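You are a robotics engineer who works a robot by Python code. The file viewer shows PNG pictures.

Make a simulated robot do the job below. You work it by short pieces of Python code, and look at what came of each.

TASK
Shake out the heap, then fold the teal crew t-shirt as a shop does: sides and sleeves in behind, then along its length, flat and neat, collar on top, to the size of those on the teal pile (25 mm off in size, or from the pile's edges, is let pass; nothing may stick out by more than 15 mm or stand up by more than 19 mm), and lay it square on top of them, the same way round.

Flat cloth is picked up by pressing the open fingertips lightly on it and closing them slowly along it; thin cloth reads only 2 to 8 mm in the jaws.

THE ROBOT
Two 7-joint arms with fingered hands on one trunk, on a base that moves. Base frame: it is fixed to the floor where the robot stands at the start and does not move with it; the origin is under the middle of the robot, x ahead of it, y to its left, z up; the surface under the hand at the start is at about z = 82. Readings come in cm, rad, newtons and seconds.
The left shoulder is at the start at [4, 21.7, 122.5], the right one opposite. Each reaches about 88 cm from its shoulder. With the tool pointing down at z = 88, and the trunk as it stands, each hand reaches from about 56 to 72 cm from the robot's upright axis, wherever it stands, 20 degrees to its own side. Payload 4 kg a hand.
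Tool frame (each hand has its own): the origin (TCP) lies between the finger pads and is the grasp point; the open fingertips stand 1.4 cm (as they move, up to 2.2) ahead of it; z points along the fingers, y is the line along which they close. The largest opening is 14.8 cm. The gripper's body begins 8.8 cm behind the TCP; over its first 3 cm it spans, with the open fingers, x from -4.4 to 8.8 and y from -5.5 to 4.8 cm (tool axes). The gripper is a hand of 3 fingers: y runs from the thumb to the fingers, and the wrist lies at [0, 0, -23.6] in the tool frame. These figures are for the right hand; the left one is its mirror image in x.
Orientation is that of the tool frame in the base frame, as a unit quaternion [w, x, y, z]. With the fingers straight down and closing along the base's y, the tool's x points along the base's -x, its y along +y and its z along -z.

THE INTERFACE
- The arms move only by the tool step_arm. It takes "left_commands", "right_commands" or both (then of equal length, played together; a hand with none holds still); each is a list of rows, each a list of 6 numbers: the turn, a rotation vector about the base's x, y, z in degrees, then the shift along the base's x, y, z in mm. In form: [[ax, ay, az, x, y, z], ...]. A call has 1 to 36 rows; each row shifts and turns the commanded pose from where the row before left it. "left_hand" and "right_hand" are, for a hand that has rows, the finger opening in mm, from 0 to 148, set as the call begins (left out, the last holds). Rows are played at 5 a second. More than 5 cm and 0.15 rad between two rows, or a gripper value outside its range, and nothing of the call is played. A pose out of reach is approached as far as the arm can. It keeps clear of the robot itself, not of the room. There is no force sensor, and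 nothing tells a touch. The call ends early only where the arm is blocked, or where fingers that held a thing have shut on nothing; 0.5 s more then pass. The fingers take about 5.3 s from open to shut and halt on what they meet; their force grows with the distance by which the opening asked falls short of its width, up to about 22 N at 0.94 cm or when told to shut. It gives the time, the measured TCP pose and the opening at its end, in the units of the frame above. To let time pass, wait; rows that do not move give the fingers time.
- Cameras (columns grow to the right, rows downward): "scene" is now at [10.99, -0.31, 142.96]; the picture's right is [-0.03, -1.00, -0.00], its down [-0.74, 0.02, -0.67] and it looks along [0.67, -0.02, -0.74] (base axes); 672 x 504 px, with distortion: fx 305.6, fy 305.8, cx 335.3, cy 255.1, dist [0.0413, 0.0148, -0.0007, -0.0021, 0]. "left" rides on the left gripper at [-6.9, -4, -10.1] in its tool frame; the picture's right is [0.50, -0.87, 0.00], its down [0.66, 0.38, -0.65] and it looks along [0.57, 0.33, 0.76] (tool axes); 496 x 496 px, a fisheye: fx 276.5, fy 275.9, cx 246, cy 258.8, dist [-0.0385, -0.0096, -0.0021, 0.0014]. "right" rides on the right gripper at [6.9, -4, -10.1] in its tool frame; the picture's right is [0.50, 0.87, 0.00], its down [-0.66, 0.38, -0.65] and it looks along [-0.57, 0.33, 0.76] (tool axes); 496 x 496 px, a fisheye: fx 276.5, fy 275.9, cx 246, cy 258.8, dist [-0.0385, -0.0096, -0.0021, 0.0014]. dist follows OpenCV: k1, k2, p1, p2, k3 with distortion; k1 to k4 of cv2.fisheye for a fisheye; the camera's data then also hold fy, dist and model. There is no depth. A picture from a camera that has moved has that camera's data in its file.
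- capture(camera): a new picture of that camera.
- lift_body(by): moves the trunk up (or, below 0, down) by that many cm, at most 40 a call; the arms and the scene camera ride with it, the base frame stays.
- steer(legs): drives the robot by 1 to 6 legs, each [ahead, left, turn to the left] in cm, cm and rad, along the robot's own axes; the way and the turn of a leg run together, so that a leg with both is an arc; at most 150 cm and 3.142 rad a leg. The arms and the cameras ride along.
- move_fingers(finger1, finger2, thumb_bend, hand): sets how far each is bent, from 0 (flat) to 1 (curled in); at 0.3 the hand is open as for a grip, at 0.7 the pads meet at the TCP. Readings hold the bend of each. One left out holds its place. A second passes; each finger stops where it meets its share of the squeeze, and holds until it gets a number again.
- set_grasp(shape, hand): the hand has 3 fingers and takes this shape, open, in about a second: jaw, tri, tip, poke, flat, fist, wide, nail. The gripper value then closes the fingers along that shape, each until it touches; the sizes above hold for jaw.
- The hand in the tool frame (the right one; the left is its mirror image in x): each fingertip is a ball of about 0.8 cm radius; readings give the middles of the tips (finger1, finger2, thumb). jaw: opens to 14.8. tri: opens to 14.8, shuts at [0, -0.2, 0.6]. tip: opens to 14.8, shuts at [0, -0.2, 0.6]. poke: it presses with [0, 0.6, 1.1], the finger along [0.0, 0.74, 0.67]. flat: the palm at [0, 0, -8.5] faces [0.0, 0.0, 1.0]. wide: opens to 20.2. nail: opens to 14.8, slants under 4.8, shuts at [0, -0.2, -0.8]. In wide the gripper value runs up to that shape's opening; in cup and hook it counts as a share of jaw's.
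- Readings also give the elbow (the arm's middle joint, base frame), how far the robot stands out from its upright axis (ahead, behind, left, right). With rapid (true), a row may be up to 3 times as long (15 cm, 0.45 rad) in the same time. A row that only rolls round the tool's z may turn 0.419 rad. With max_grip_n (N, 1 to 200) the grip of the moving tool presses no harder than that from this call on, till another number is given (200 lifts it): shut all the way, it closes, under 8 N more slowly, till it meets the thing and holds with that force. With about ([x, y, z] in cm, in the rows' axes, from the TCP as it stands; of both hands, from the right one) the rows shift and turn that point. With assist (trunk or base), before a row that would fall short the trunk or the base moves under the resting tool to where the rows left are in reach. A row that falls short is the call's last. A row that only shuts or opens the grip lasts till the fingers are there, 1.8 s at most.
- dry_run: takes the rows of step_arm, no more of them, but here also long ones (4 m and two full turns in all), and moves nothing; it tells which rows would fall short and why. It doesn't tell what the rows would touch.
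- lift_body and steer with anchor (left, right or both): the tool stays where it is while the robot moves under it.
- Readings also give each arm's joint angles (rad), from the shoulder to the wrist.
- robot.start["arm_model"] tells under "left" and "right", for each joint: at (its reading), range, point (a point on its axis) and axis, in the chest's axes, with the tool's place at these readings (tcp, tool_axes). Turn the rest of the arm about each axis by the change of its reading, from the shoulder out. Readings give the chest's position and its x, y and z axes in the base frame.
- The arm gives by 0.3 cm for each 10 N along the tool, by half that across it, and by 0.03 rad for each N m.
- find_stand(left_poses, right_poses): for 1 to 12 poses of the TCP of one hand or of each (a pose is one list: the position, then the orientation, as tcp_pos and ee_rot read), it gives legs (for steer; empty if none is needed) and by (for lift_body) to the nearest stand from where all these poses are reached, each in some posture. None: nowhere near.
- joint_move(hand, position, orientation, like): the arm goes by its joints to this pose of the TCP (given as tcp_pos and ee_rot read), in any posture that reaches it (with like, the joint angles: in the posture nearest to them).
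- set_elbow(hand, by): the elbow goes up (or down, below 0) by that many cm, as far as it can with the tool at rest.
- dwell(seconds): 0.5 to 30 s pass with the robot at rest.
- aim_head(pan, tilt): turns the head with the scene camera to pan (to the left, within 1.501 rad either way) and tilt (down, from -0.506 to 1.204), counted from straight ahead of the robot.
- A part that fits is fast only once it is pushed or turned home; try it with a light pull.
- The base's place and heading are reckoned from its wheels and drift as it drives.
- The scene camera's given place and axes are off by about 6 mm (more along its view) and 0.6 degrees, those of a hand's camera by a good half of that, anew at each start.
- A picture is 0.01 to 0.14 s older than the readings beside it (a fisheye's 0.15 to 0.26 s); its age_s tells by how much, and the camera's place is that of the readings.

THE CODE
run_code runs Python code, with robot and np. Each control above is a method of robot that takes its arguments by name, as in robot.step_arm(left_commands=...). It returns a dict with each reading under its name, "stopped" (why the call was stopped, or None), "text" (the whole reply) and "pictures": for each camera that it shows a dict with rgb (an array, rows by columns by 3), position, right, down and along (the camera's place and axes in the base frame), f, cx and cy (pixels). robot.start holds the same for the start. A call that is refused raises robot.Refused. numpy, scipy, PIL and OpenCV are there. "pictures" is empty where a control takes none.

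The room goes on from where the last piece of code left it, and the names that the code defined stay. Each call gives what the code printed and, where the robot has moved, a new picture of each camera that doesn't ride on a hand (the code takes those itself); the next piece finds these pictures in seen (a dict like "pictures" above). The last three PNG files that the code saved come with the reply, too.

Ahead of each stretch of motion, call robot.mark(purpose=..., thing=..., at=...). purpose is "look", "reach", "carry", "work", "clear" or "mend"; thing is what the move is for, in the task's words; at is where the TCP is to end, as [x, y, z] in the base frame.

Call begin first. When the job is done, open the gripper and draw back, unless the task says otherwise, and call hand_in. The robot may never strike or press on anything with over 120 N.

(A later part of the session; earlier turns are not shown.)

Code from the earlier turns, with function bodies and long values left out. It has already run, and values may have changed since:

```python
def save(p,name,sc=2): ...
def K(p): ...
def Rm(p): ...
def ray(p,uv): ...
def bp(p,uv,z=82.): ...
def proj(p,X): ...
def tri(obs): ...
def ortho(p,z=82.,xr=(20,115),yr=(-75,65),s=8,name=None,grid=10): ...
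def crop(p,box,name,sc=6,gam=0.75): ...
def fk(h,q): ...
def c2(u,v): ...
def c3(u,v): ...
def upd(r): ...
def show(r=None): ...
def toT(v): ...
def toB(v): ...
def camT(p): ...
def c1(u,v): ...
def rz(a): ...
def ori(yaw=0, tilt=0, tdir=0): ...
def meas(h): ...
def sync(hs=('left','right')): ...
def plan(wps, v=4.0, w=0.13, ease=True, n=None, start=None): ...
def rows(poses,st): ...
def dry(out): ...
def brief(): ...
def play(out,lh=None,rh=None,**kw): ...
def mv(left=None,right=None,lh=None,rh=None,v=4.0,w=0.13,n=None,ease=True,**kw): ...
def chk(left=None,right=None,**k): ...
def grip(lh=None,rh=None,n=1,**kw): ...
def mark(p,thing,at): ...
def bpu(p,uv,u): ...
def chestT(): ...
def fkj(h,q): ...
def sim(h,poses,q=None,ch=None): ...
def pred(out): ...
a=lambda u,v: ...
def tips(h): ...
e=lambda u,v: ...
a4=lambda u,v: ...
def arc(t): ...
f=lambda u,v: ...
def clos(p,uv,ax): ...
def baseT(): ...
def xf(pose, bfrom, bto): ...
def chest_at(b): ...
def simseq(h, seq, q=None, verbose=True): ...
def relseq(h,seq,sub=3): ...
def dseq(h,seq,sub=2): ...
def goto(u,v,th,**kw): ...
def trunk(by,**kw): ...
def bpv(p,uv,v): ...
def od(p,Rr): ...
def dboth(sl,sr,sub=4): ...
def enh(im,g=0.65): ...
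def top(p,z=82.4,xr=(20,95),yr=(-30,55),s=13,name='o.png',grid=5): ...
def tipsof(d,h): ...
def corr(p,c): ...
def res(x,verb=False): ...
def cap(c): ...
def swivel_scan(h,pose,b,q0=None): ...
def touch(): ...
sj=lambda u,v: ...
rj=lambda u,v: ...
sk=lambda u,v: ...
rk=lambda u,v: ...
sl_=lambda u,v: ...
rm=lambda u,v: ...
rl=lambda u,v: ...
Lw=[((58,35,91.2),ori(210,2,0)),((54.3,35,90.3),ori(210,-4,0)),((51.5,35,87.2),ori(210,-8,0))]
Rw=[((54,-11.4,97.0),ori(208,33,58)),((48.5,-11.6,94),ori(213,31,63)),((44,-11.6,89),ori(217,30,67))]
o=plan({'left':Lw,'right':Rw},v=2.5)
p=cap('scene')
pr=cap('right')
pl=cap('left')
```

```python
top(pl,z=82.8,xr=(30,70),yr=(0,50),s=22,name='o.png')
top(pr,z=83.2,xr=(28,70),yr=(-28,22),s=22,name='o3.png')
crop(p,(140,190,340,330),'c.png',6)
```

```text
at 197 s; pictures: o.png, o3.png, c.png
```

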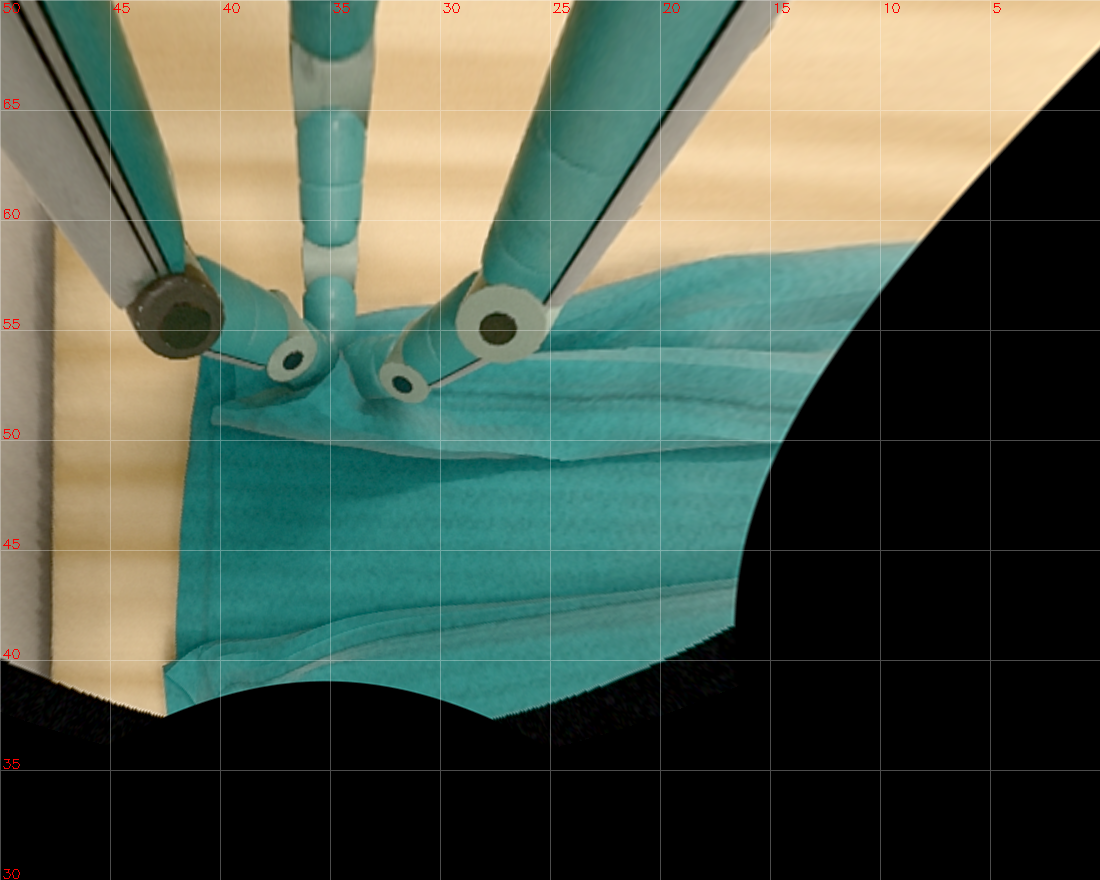

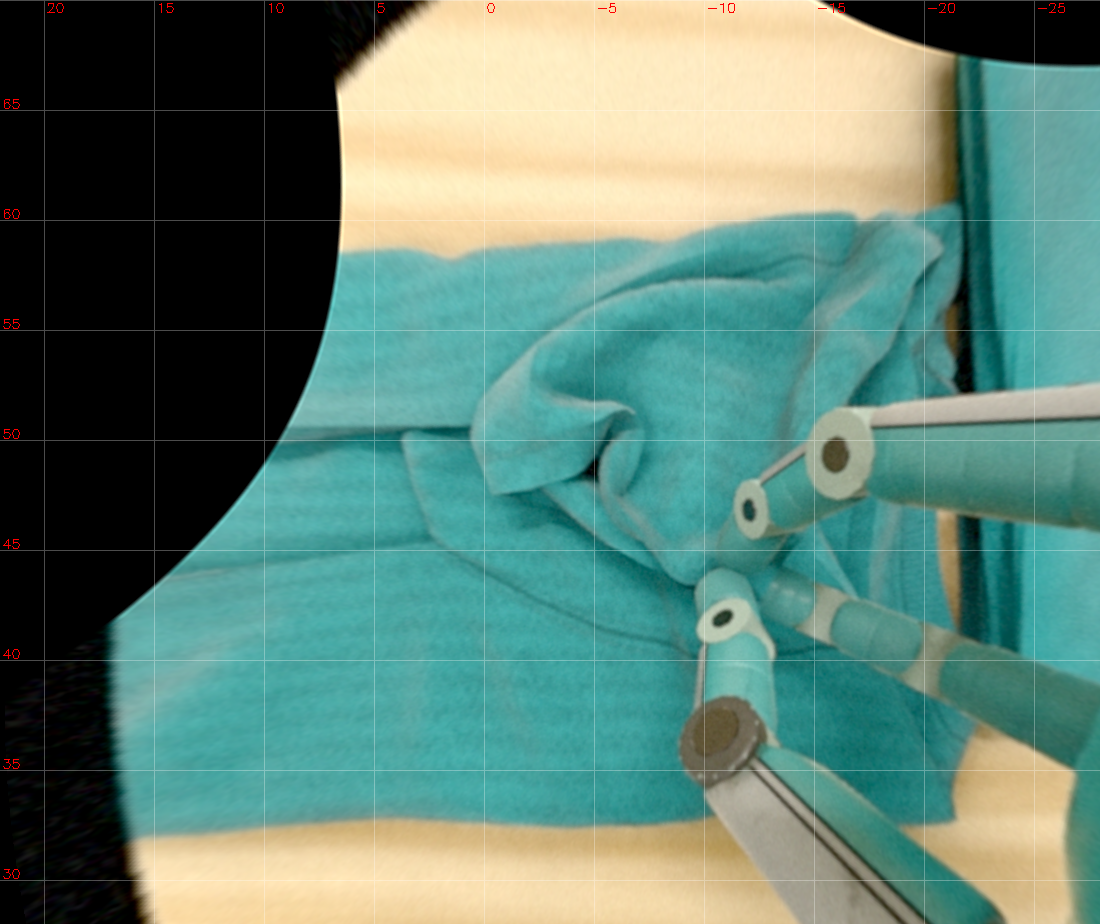

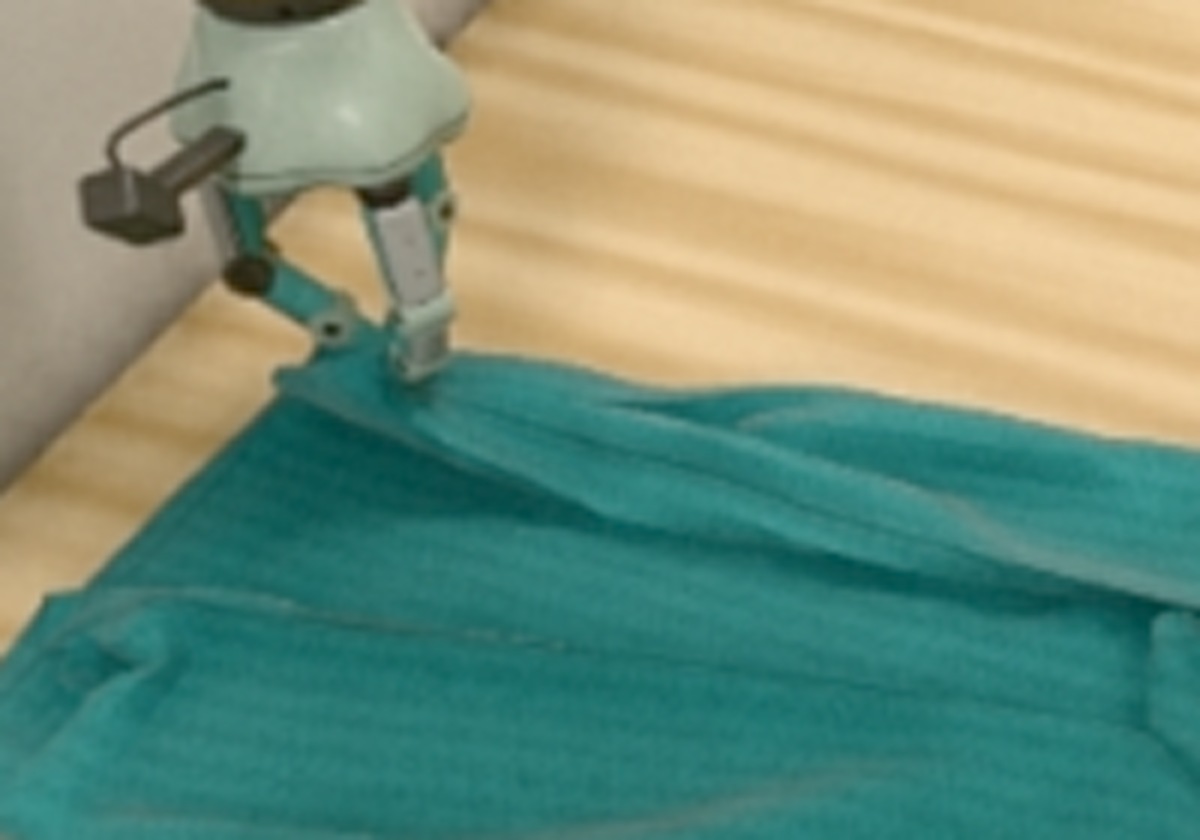

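```python
Lw=[((51.5,35.2,91.8),ori(210,-8,0)),((48.6,35.3,89.6),ori(210,-12,0)),((46.8,35.4,85.6),ori(210,-14,0))]
Rw=[((43.2,-11.8,89.3),ori(217,30,67)),((42,-12,88.2),ori(218,30,68)),((41.2,-12.2,86.4),ori(219,30,69))]
o=plan({'left':Lw,'right':Rw},v=2.5); pred(o)
for t in (-8,-10,-12):
    pred(plan({'left':Lw[:2]+[((46.8,35.4,85.6),ori(210,t,0))]},v=2.5))
```

```text
left rows 8 elbow end [ 26.  41. 116.] max v 41.0 min z 116.0 q end [ 1.48  1.06 -1.75  1.35 -2.08  1.87  1.79] qmin [ 1.5  1.  -1.8  1.3 -2.1  1.9  1.7] qmax [ 1.6  1.1 -1.7  1.4 -2.1  1.9  1.8]
right rows 8 elbow end [ 38. -49. 117.] max v -48.0 min z 117.0 q end [ 1.59  0.52 -2.02  2.21 -2.44  0.91 -0.56] qmin [ 1.6  0.5 -2.   2.1 -2.4  0.9 -0.6] qmax [ 1.7  0.5 -2.   2.2 -2.3  0.9 -0.6]
left rows 8 elbow end [ 24.  42. 116.] max v 42.0 min z 116.0 q end [ 1.45  1.13 -1.7   1.47 -2.1   1.77  1.89] qmin [ 1.5  1.  -1.8  1.3 -2.1  1.8  1.7] qmax [ 1.6  1.1 -1.7  1.5 -2.1  1.9  1.9]
left rows 8 elbow end [ 24.  41. 116.] max v 41.0 min z 116.0 q end [ 1.46  1.1  -1.71  1.43 -2.09  1.8   1.86] qmin [ 1.5  1.  -1.8  1.3 -2.1  1.8  1.7] qmax [ 1.6  1.1 -1.7  1.4 -2.1  1.9  1.9]
left rows 8 elbow end [ 25.  41. 116.] max v 41.0 min z 116.0 q end [ 1.47  1.08 -1.73  1.39 -2.09  1.84  1.83] qmin [ 1.5  1.  -1.8  1.3 -2.1  1.8  1.7] qmax [ 1.6  1.1 -1.7  1.4 -2.1  1.9  1.8]
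at 197 s; pictures: none, as the robot has not moved
```

```python
for t,a in ((16,150),(16,210),(20,120),(20,180),(15,90),(15,270)):
    o=plan({'left':[((51.5,35.2,91.8),ori(210,9,(a+180)/2)),((48.6,35.3,89.6),ori(210,t*.8,a)),((46.8,35.4,85.6),ori(210,t,a))]},v=2.5)
    s=sim('left',o['left']); print(t,a,s[-1][1].round(1),max(x[1][1] for x in s).round(1),s[-1][0].round(2))
print(robot.start['arm_model']['left'])
```

```text
16 150 [ 26.8  40.  116.1] 40.2 [ 1.51  1.03 -1.8   1.43 -2.21  1.9   1.9 ]
16 210 [ 25.4  40.8 115.1] 41.0 [ 1.44  1.07 -1.7   1.26 -1.96  1.86  1.67]
20 120 [ 26.9  39.9 116.4] 40.2 [ 1.53  1.03 -1.85  1.58 -2.37  1.91  2.07]
20 180 [ 28.3  38.8 115.6] 39.4 [ 1.5   0.98 -1.81  1.22 -2.07  1.98  1.68]
15 90 [ 23.2  42.2 116. ] 42.3 [ 1.49  1.14 -1.78  1.74 -2.41  1.76  2.21]
15 270 [ 19.7  43.9 114.6] 43.9 [ 1.33  1.25 -1.56  1.43 -1.81  1.55  1.77]
{'at': [1.88007, 0.59428, -1.59191, 1.27339, -2.17032, 2.23838, -1.67237], 'range': [[-1.15192, 2.96706], [-0.40143, 2.56563], [-2.56563, 2.56563], [0.03491, 2.51327], [-2.86234, 2.86234], [-2.86234, 2.86234], [-3.00197, 3.00197]], 'point': [[3.42, 14.69, 0.09], [3.42, 21.71, 0.09], [12.05, 27.84, 2.89], [33.82, 39.67, 9.89], [42.24, 36.42, 12.46], [56.33, 24.56, 16.64], [56.38, 24.56, 11.14]], 'axis': [[0.0, -1.0, 0.0004], [-0.3089, 0.0004, 0.9511], [-0.7881, -0.5599, -0.2557], [0.2976, 0.0171, -0.9545], [-0.7461, 0.6279, -0.2214], [-0.0928, 0.862, 0.4984], [-0.0089, 0.0011, 1.0]], 'slides': [False, False, False, False, False, False, False], 'tcp': [56.54, 24.54, -6.93], 'tool_axes': [[-1.0, -0.0006, -0.0089], [-0.0006, 1.0, -0.0011], [0.0089, -0.0011, -1.0]]}
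at 197 s; pictures: none, as the robot has not moved
```

```python
Lw=[((51.5,35.2,91.8),ori(210,11,178)),((48.6,35.3,89.6),ori(210,15,175)),((46.8,35.4,85.6),ori(210,18,172))]
o=plan({'left':Lw,'right':Rw},v=2.5); pred(o)
mv(left=Lw,right=Rw,v=2.5)
p=cap('scene'); 
pr=cap('right'); 
pl=cap('left'); 
top(pl,z=82.8,xr=(30,70),yr=(0,50),s=22,name='o.png')
top(pr,z=83.2,xr=(28,70),yr=(-28,22),s=22,name='o3.png')
top(p,z=82.8,xr=(25,80),yr=(-30,50),s=15,name='o2.png')
brief()
```

```text
left rows 8 elbow end [ 28.  39. 116.] max v 40.0 min z 116.0 q end [ 1.5   1.   -1.8   1.29 -2.11  1.94  1.75] qmin [ 1.5  1.  -1.8  1.2 -2.1  1.9  1.7] qmax [ 1.6  1.  -1.7  1.3 -2.1  2.   1.8]
right rows 8 elbow end [ 38. -49. 117.] max v -48.0 min z 117.0 q end [ 1.59  0.52 -2.02  2.21 -2.44  0.91 -0.56] qmin [ 1.6  0.5 -2.   2.1 -2.4  0.9 -0.6] qmax [ 1.7  0.5 -2.   2.2 -2.3  0.9 -0.6]
left tcp [46.9  35.48 85.47] err [ 0.1   0.08 -0.13] z-axis [-0.3   0.04 -0.95] w 0.0 elbow [ 27.  39. 116.] q [1.496, 1.018, -1.785, 1.316, -2.119, 1.941, 1.763]
right tcp [ 41.24 -12.15  86.32] err [ 0.04  0.05 -0.08] z-axis [ 0.18  0.47 -0.86] w 0.0 elbow [ 38. -49. 117.] q [1.58, 0.524, -2.014, 2.225, -2.461, 0.927, -0.545]
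base [  1.1 -11.7] -0.004 chest z 118.08 t 204.6 stopped None
at 205 s; pictures: scene, o.png, o3.png, o2.png
```

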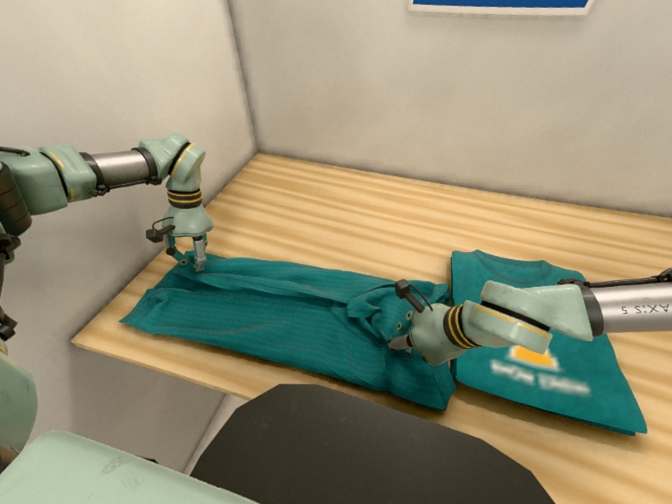

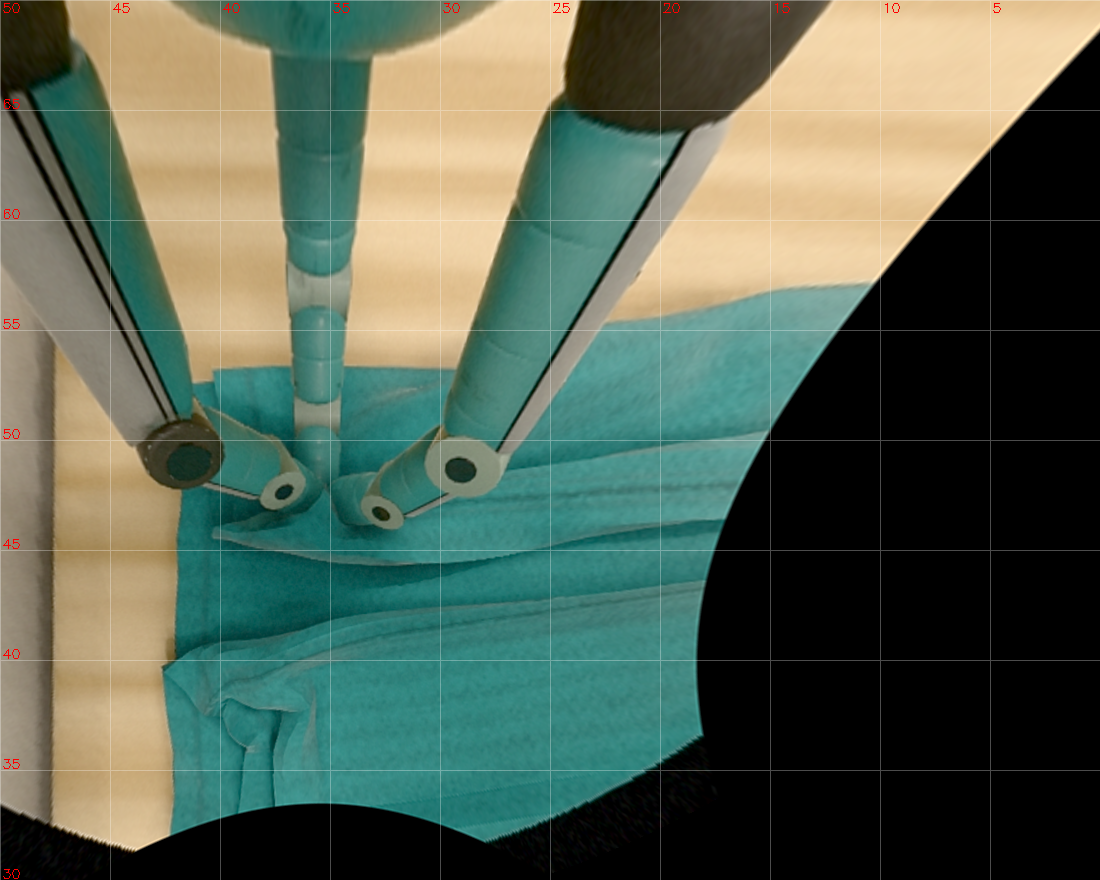

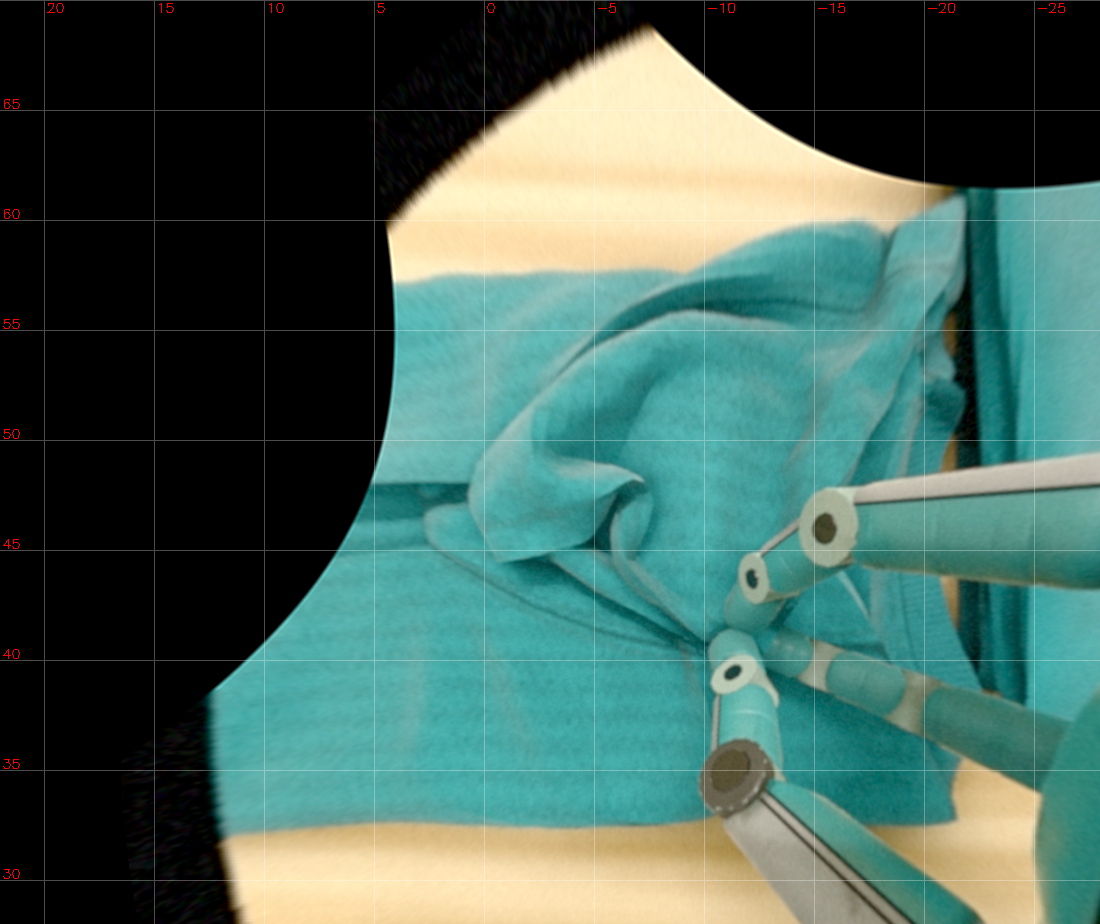

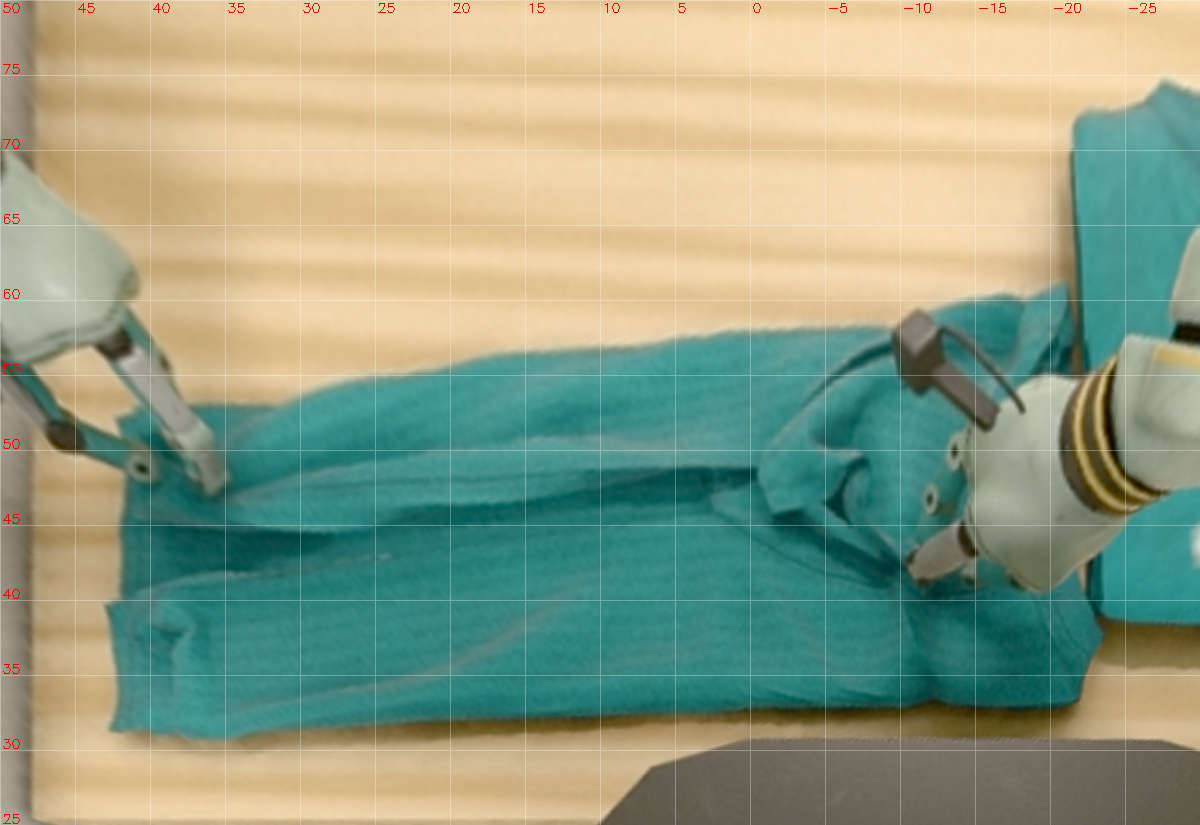

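```python
crop(pr,(100,40,480,330),'c.png',3.2)
crop(p,(300,255,470,400),'c2.png',7)
crop(pl,(0,60,420,330),'c3.png',3)
```

```text
at 205 s; pictures: c.png, c2.png, c3.png
```

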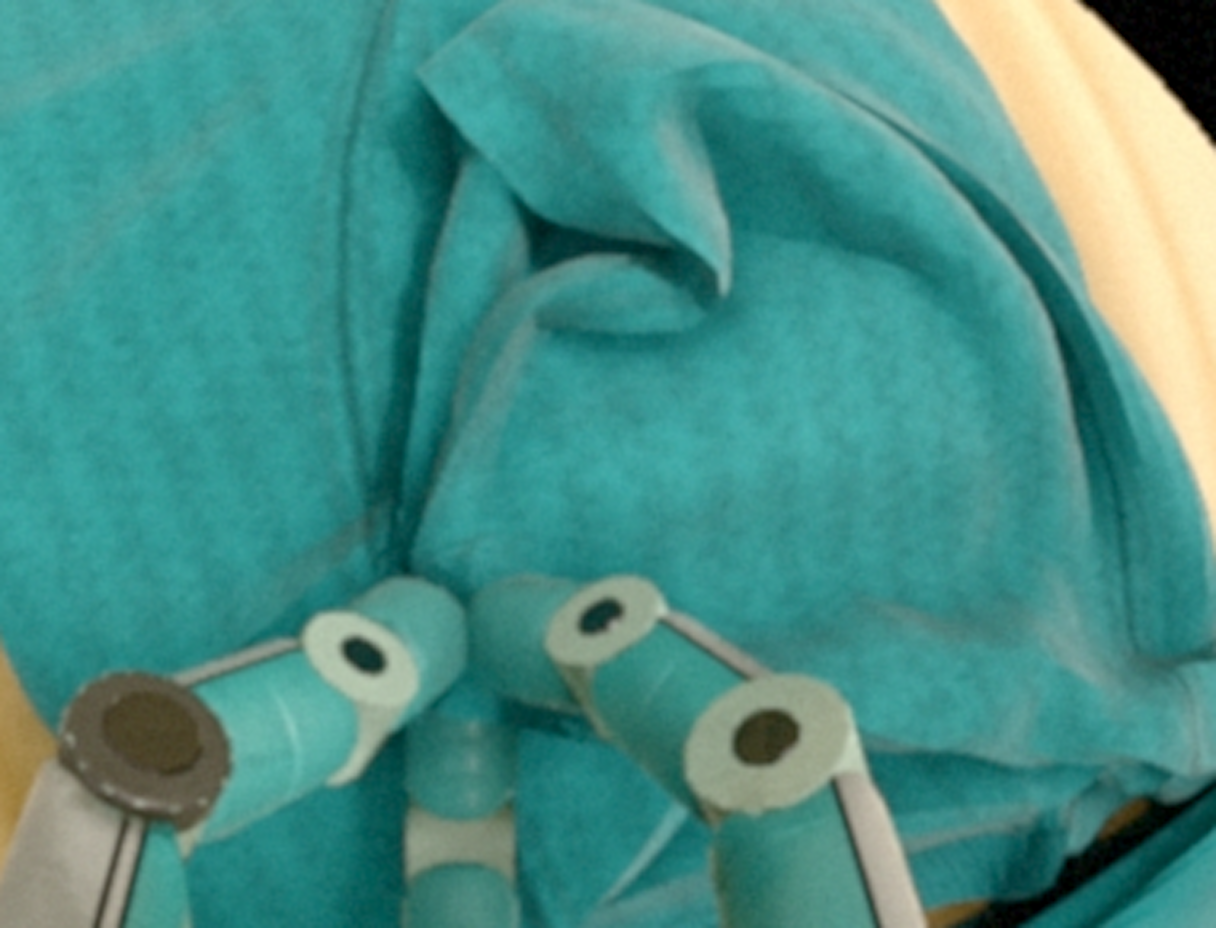

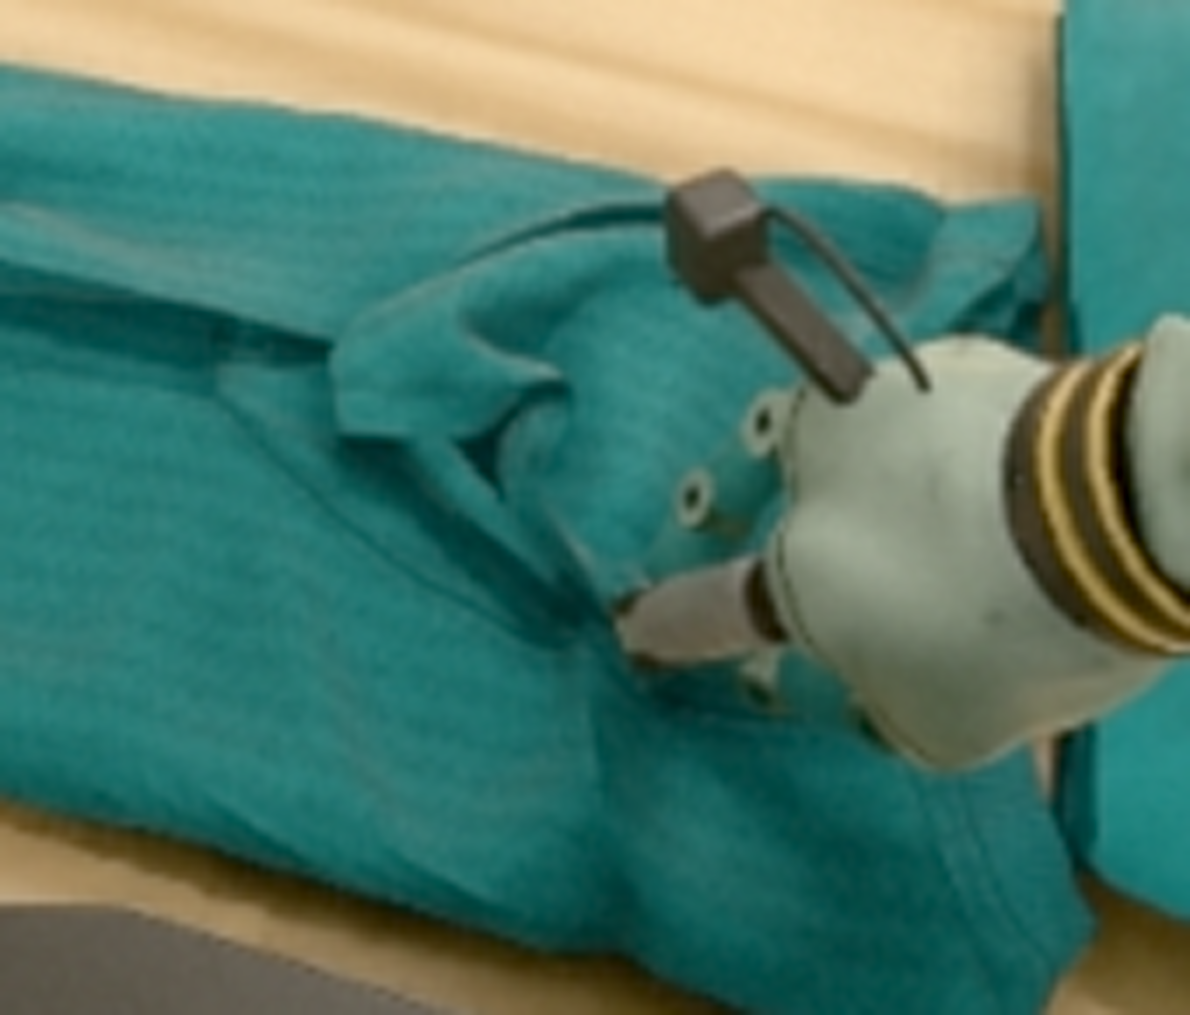

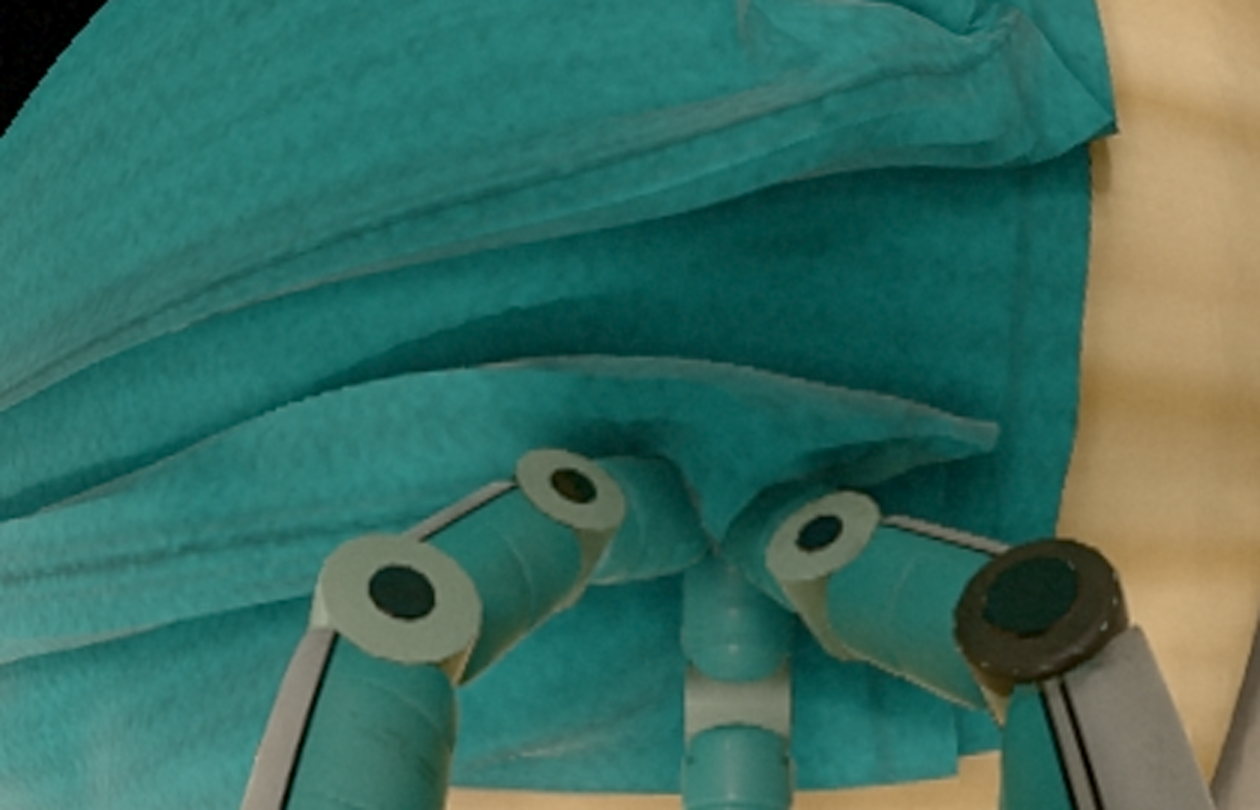

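```python
mark('mend','teal t-shirt, far fold rolled in too far',(69,-10.5,93))
Lw=[((51,35.4,89.5),ori(210,-11,0)),((57.5,35.6,91.5),ori(210,0,0)),((64,35.8,88),ori(210,14,0))]
Rw=[((48,-12,94),ori(213,31,63)),((58,-11.5,98),ori(203,35,53)),((69.5,-11,93.5),ori(192,38,42))]
o=plan({'left':Lw,'right':Rw},v=2.8); pred(o)
mv(left=Lw,right=Rw,v=2.8)
p=cap('scene'); 
pr=cap('right'); 
pl=cap('left'); 
top(pl,z=82.6,xr=(40,75),yr=(0,50),s=22,name='o.png')
top(pr,z=82.6,xr=(35,80),yr=(-28,35),s=18,name='o3.png')
top(p,z=82.8,xr=(25,80),yr=(-30,50),s=15,name='o2.png')
brief()
```

```text
left rows 14 elbow end [ 31.  37. 114.] max v 39.0 min z 114.0 q end [ 1.41  0.89 -1.51  1.02 -2.08  1.44  1.83] qmin [ 1.4  0.9 -1.8  1.  -2.1  1.4  1.7] qmax [ 1.6  1.  -1.5  1.3 -2.1  1.9  1.8]
right rows 14 elbow end [ 41. -41. 119.] max v -41.0 min z 118.0 q end [ 1.62  0.3  -1.87  1.29 -1.88  0.78 -0.89] qmin [ 1.6  0.3 -2.   1.3 -2.4  0.8 -0.9] qmax [ 1.8  0.5 -1.9  2.2 -1.9  0.9 -0.6]
left tcp [64.16 35.88 87.85] err [ 0.16  0.08 -0.15] z-axis [ 0.24  0.   -0.97] w 0.0 elbow [ 30.  37. 114.] q [1.4, 0.906, -1.501, 1.051, -2.084, 1.44, 1.84]
right tcp [ 69.56 -10.91  93.33] err [ 0.06  0.09 -0.17] z-axis [ 0.46  0.41 -0.79] w 0.0 elbow [ 41. -42. 119.] q [1.609, 0.305, -1.855, 1.318, -1.923, 0.794, -0.855]
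base [  1.1 -11.7] -0.004 chest z 118.34 t 208.0 stopped None
at 209 s; pictures: scene, o.png, o3.png, o2.png
```

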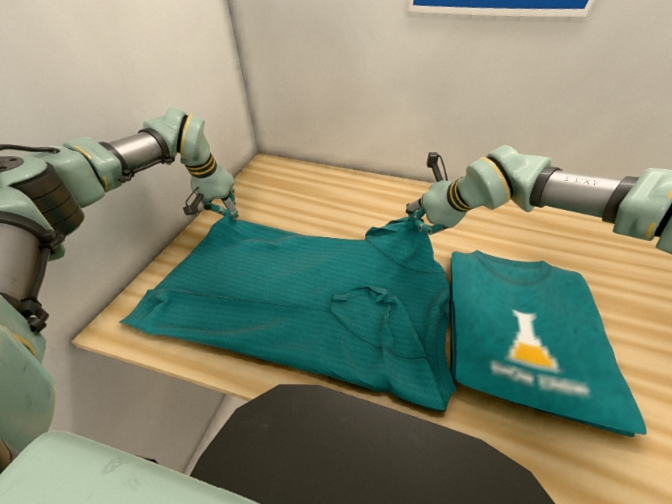

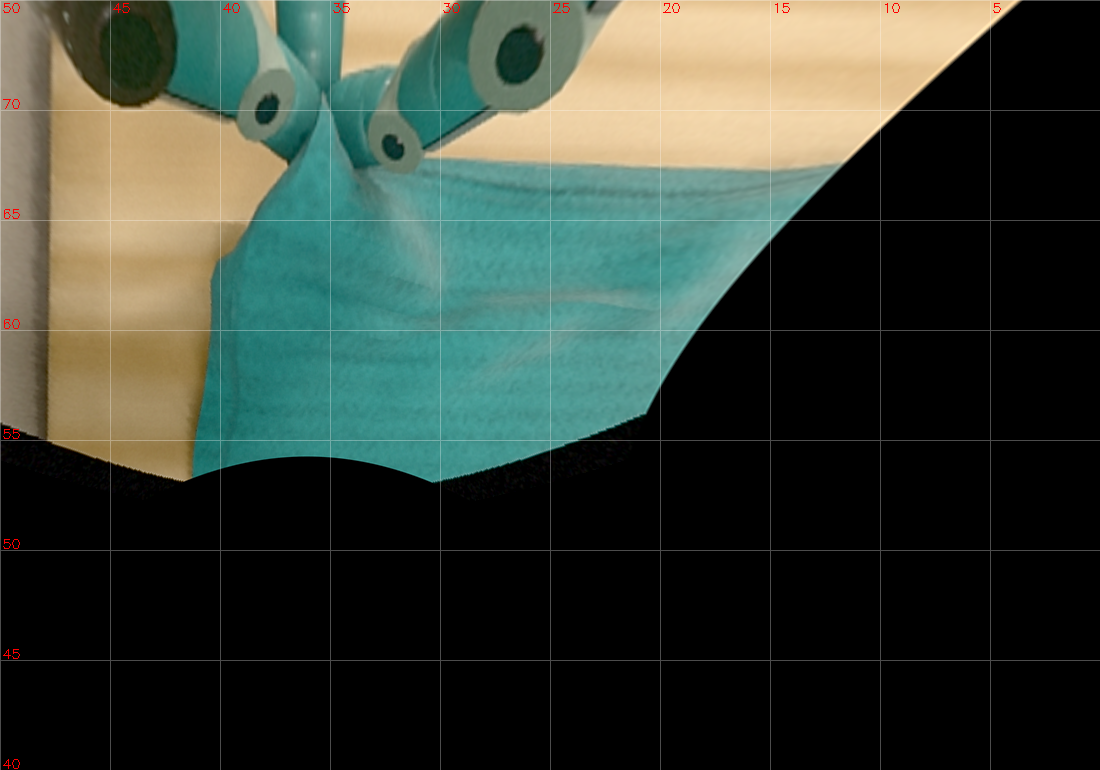

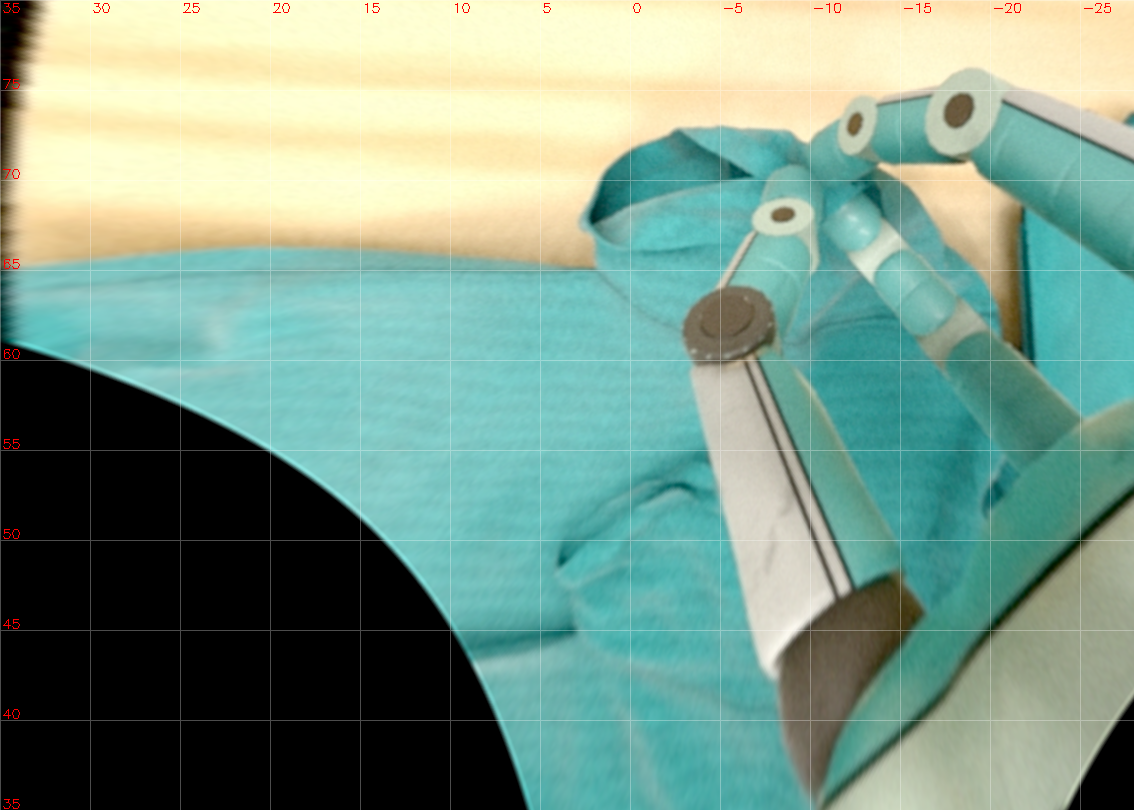

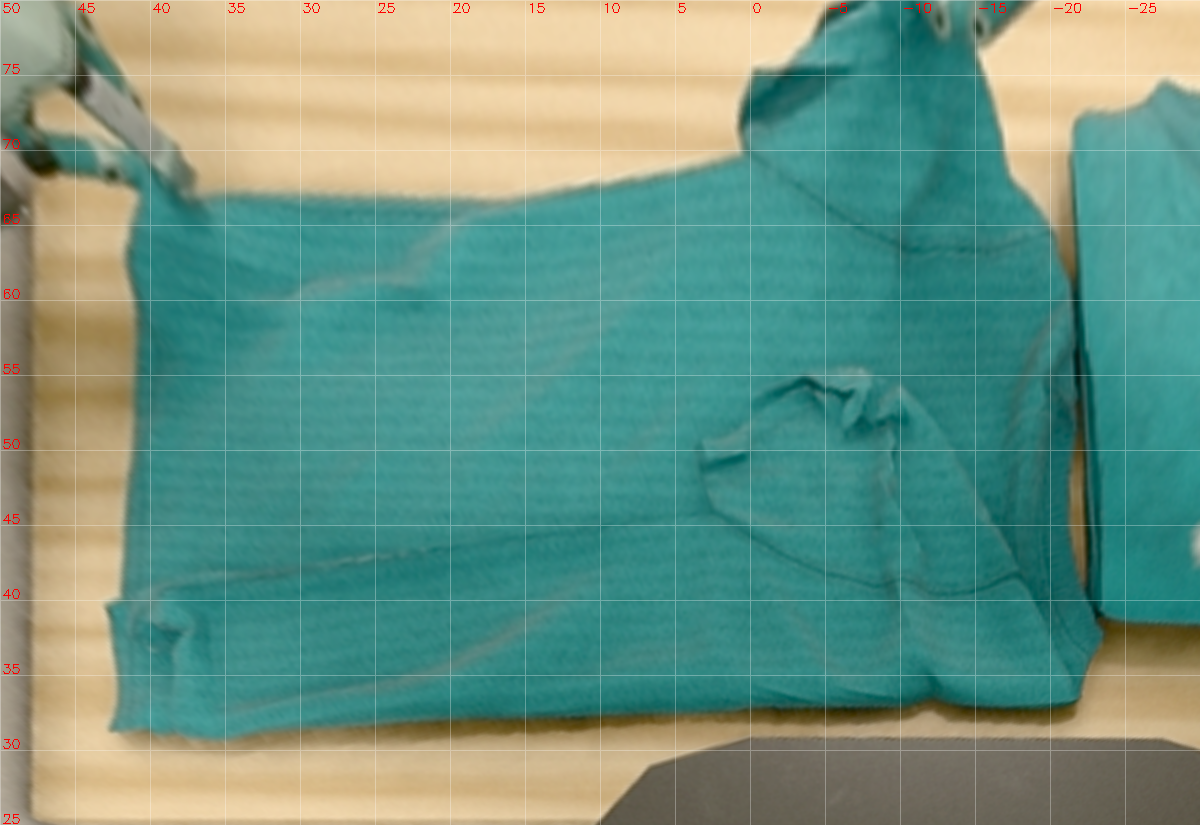

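```python
mark('work','teal t-shirt, fold far side and sleeve in',(44,-11.3,87))
Lw=[((63.7,35.2,88.0),ori(210,15,0)),((62.5,34.8,88.5),ori(210,16,0)),((58.5,34.5,88.7),ori(210,9,0)),((54.0,34.5,86.6),ori(210,0,0))]
Rw=[((61,-11,97.6),ori(201,35,51)),((52,-11.2,96.6),ori(209,33,59)),((47,-11.3,92.6),ori(214,31,64)),((44.2,-11.3,87.6),ori(217,30,67))]
o=plan({'left':Lw,'right':Rw},v=2.8); pred(o)
s=sim('left',o['left']); print(max(x[1][1] for x in s))
if max(x[1][1] for x in s)<40.8:
    mv(left=Lw,right=Rw,v=2.8)
p=cap('scene'); 
pr=cap('right'); 
pl=cap('left'); 
top(pl,z=82.8,xr=(35,70),yr=(0,50),s=22,name='o.png')
top(pr,z=83.2,xr=(28,70),yr=(-28,22),s=22,name='o3.png')
top(p,z=82.8,xr=(25,80),yr=(-30,50),s=15,name='o2.png')
brief()
```

```text
left rows 13 elbow end [ 27.  40. 115.] max v 40.0 min z 114.0 q end [ 1.43  1.02 -1.61  1.31 -2.11  1.67  1.89] qmin [ 1.4  0.9 -1.6  1.  -2.1  1.4  1.8] qmax [ 1.4  1.  -1.5  1.3 -2.1  1.7  1.9]
right rows 13 elbow end [ 39. -48. 119.] max v -42.0 min z 119.0 q end [ 1.61  0.49 -2.    2.12 -2.34  0.88 -0.6 ] qmin [ 1.6  0.3 -2.   1.3 -2.3  0.8 -0.9] qmax [ 1.8  0.5 -1.9  2.1 -1.9  0.9 -0.6]
39.79177127344491
left tcp [54.08 34.51 86.5 ] err [ 0.08  0.01 -0.1 ] z-axis [ 0. -0. -1.] w 0.0 elbow [ 27.  40. 116.] q [1.44, 1.035, -1.627, 1.333, -2.098, 1.658, 1.902]
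right tcp [ 44.16 -11.23  87.51] err [-0.04  0.07 -0.09] z-axis [ 0.2   0.46 -0.87] w 0.0 elbow [ 39. -48. 119.] q [1.616, 0.487, -2.004, 2.136, -2.361, 0.894, -0.579]
base [  1.1 -11.7] -0.004 chest z 118.34 t 212.7 stopped None
at 213 s; pictures: scene, o.png, o3.png, o2.png
```

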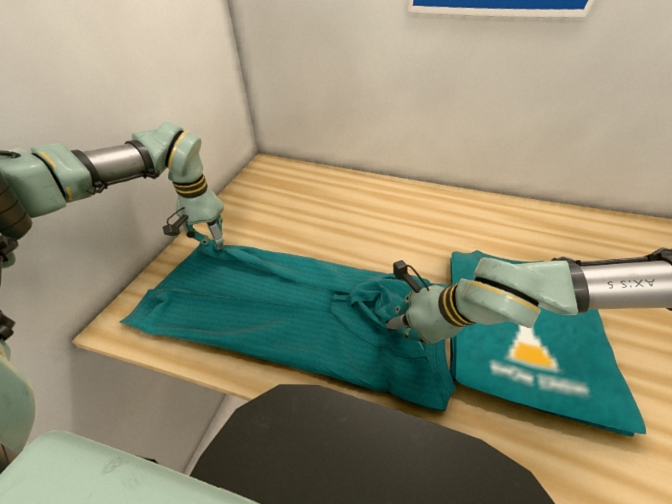

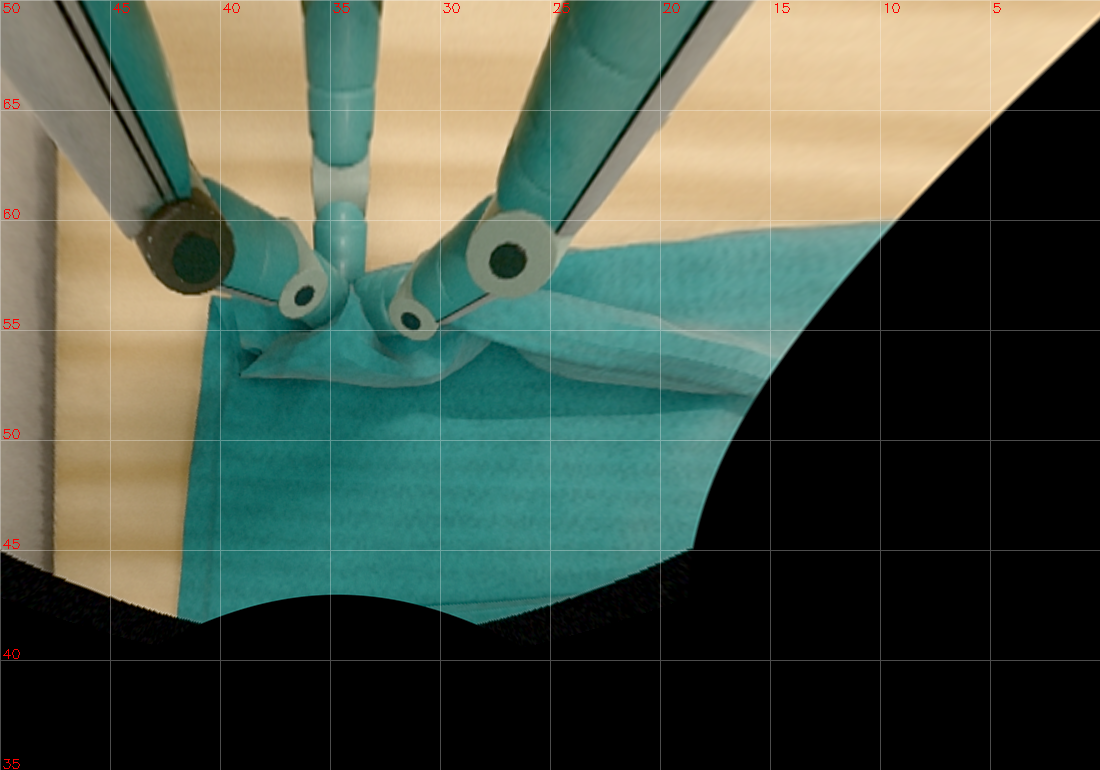

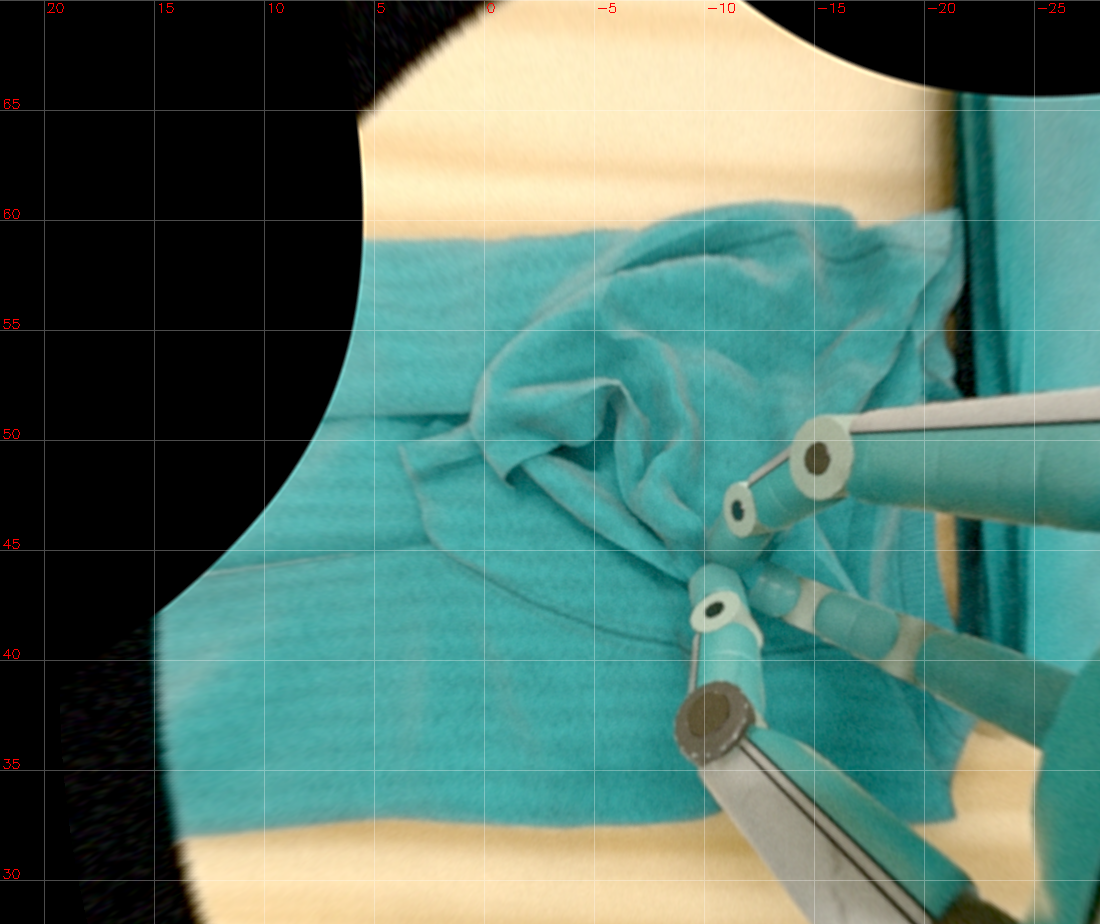

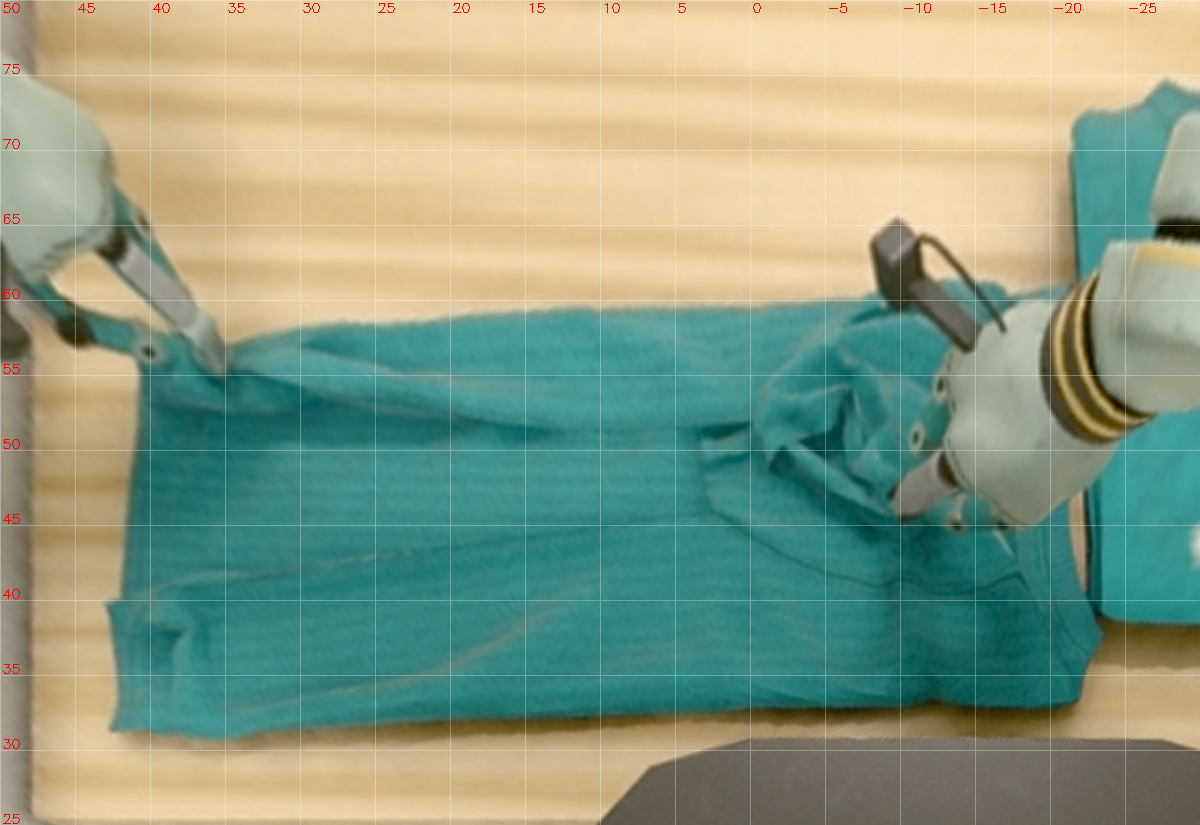

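```python
Lw=[((52.9,34.9,85.4),ori(210,-8,0))]
Rw=[((42.8,-12.8,86.3),ori(219,30,69))]
mv(left=Lw,right=Rw,n=3,ease=False)
mark('clear','teal t-shirt',(41.5,-15,91))
grip(lh=46,rh=40,n=6)
p=cap('scene'); 
pr=cap('right'); 
pl=cap('left'); 
crop(pl,(60,100,420,330),'c3.png',3.3)
crop(pr,(100,20,480,330),'c.png',3.2)
top(p,z=82.8,xr=(25,80),yr=(-30,50),s=15,name='o2.png')
print(tips('left').round(1),tips('right').round(1))
brief()
```

```text
[[51.4 32.3 84.9]
 [56.  35.  84.2]
 [51.4 37.6 84.9]] [[ 45.6 -12.2  86.4]
 [ 42.1 -14.7  84.4]
 [ 41.2 -10.5  86.4]]
left tcp [53.02 34.97 85.28] err [ 0.12  0.07 -0.12] z-axis [-0.14  0.   -0.99] w 4.51 elbow [ 29.  38. 115.] q [1.452, 0.958, -1.693, 1.185, -2.077, 1.778, 1.772]
right tcp [ 42.85 -12.74  86.23] err [ 0.05  0.06 -0.07] z-axis [ 0.18  0.47 -0.87] w 4.03 elbow [ 38. -50. 118.] q [1.592, 0.531, -2.03, 2.173, -2.398, 0.876, -0.6]
base [  1.1 -11.7] -0.004 chest z 118.34 t 216.4 stopped None
at 216 s; pictures: scene, c3.png, c.png, o2.png
```

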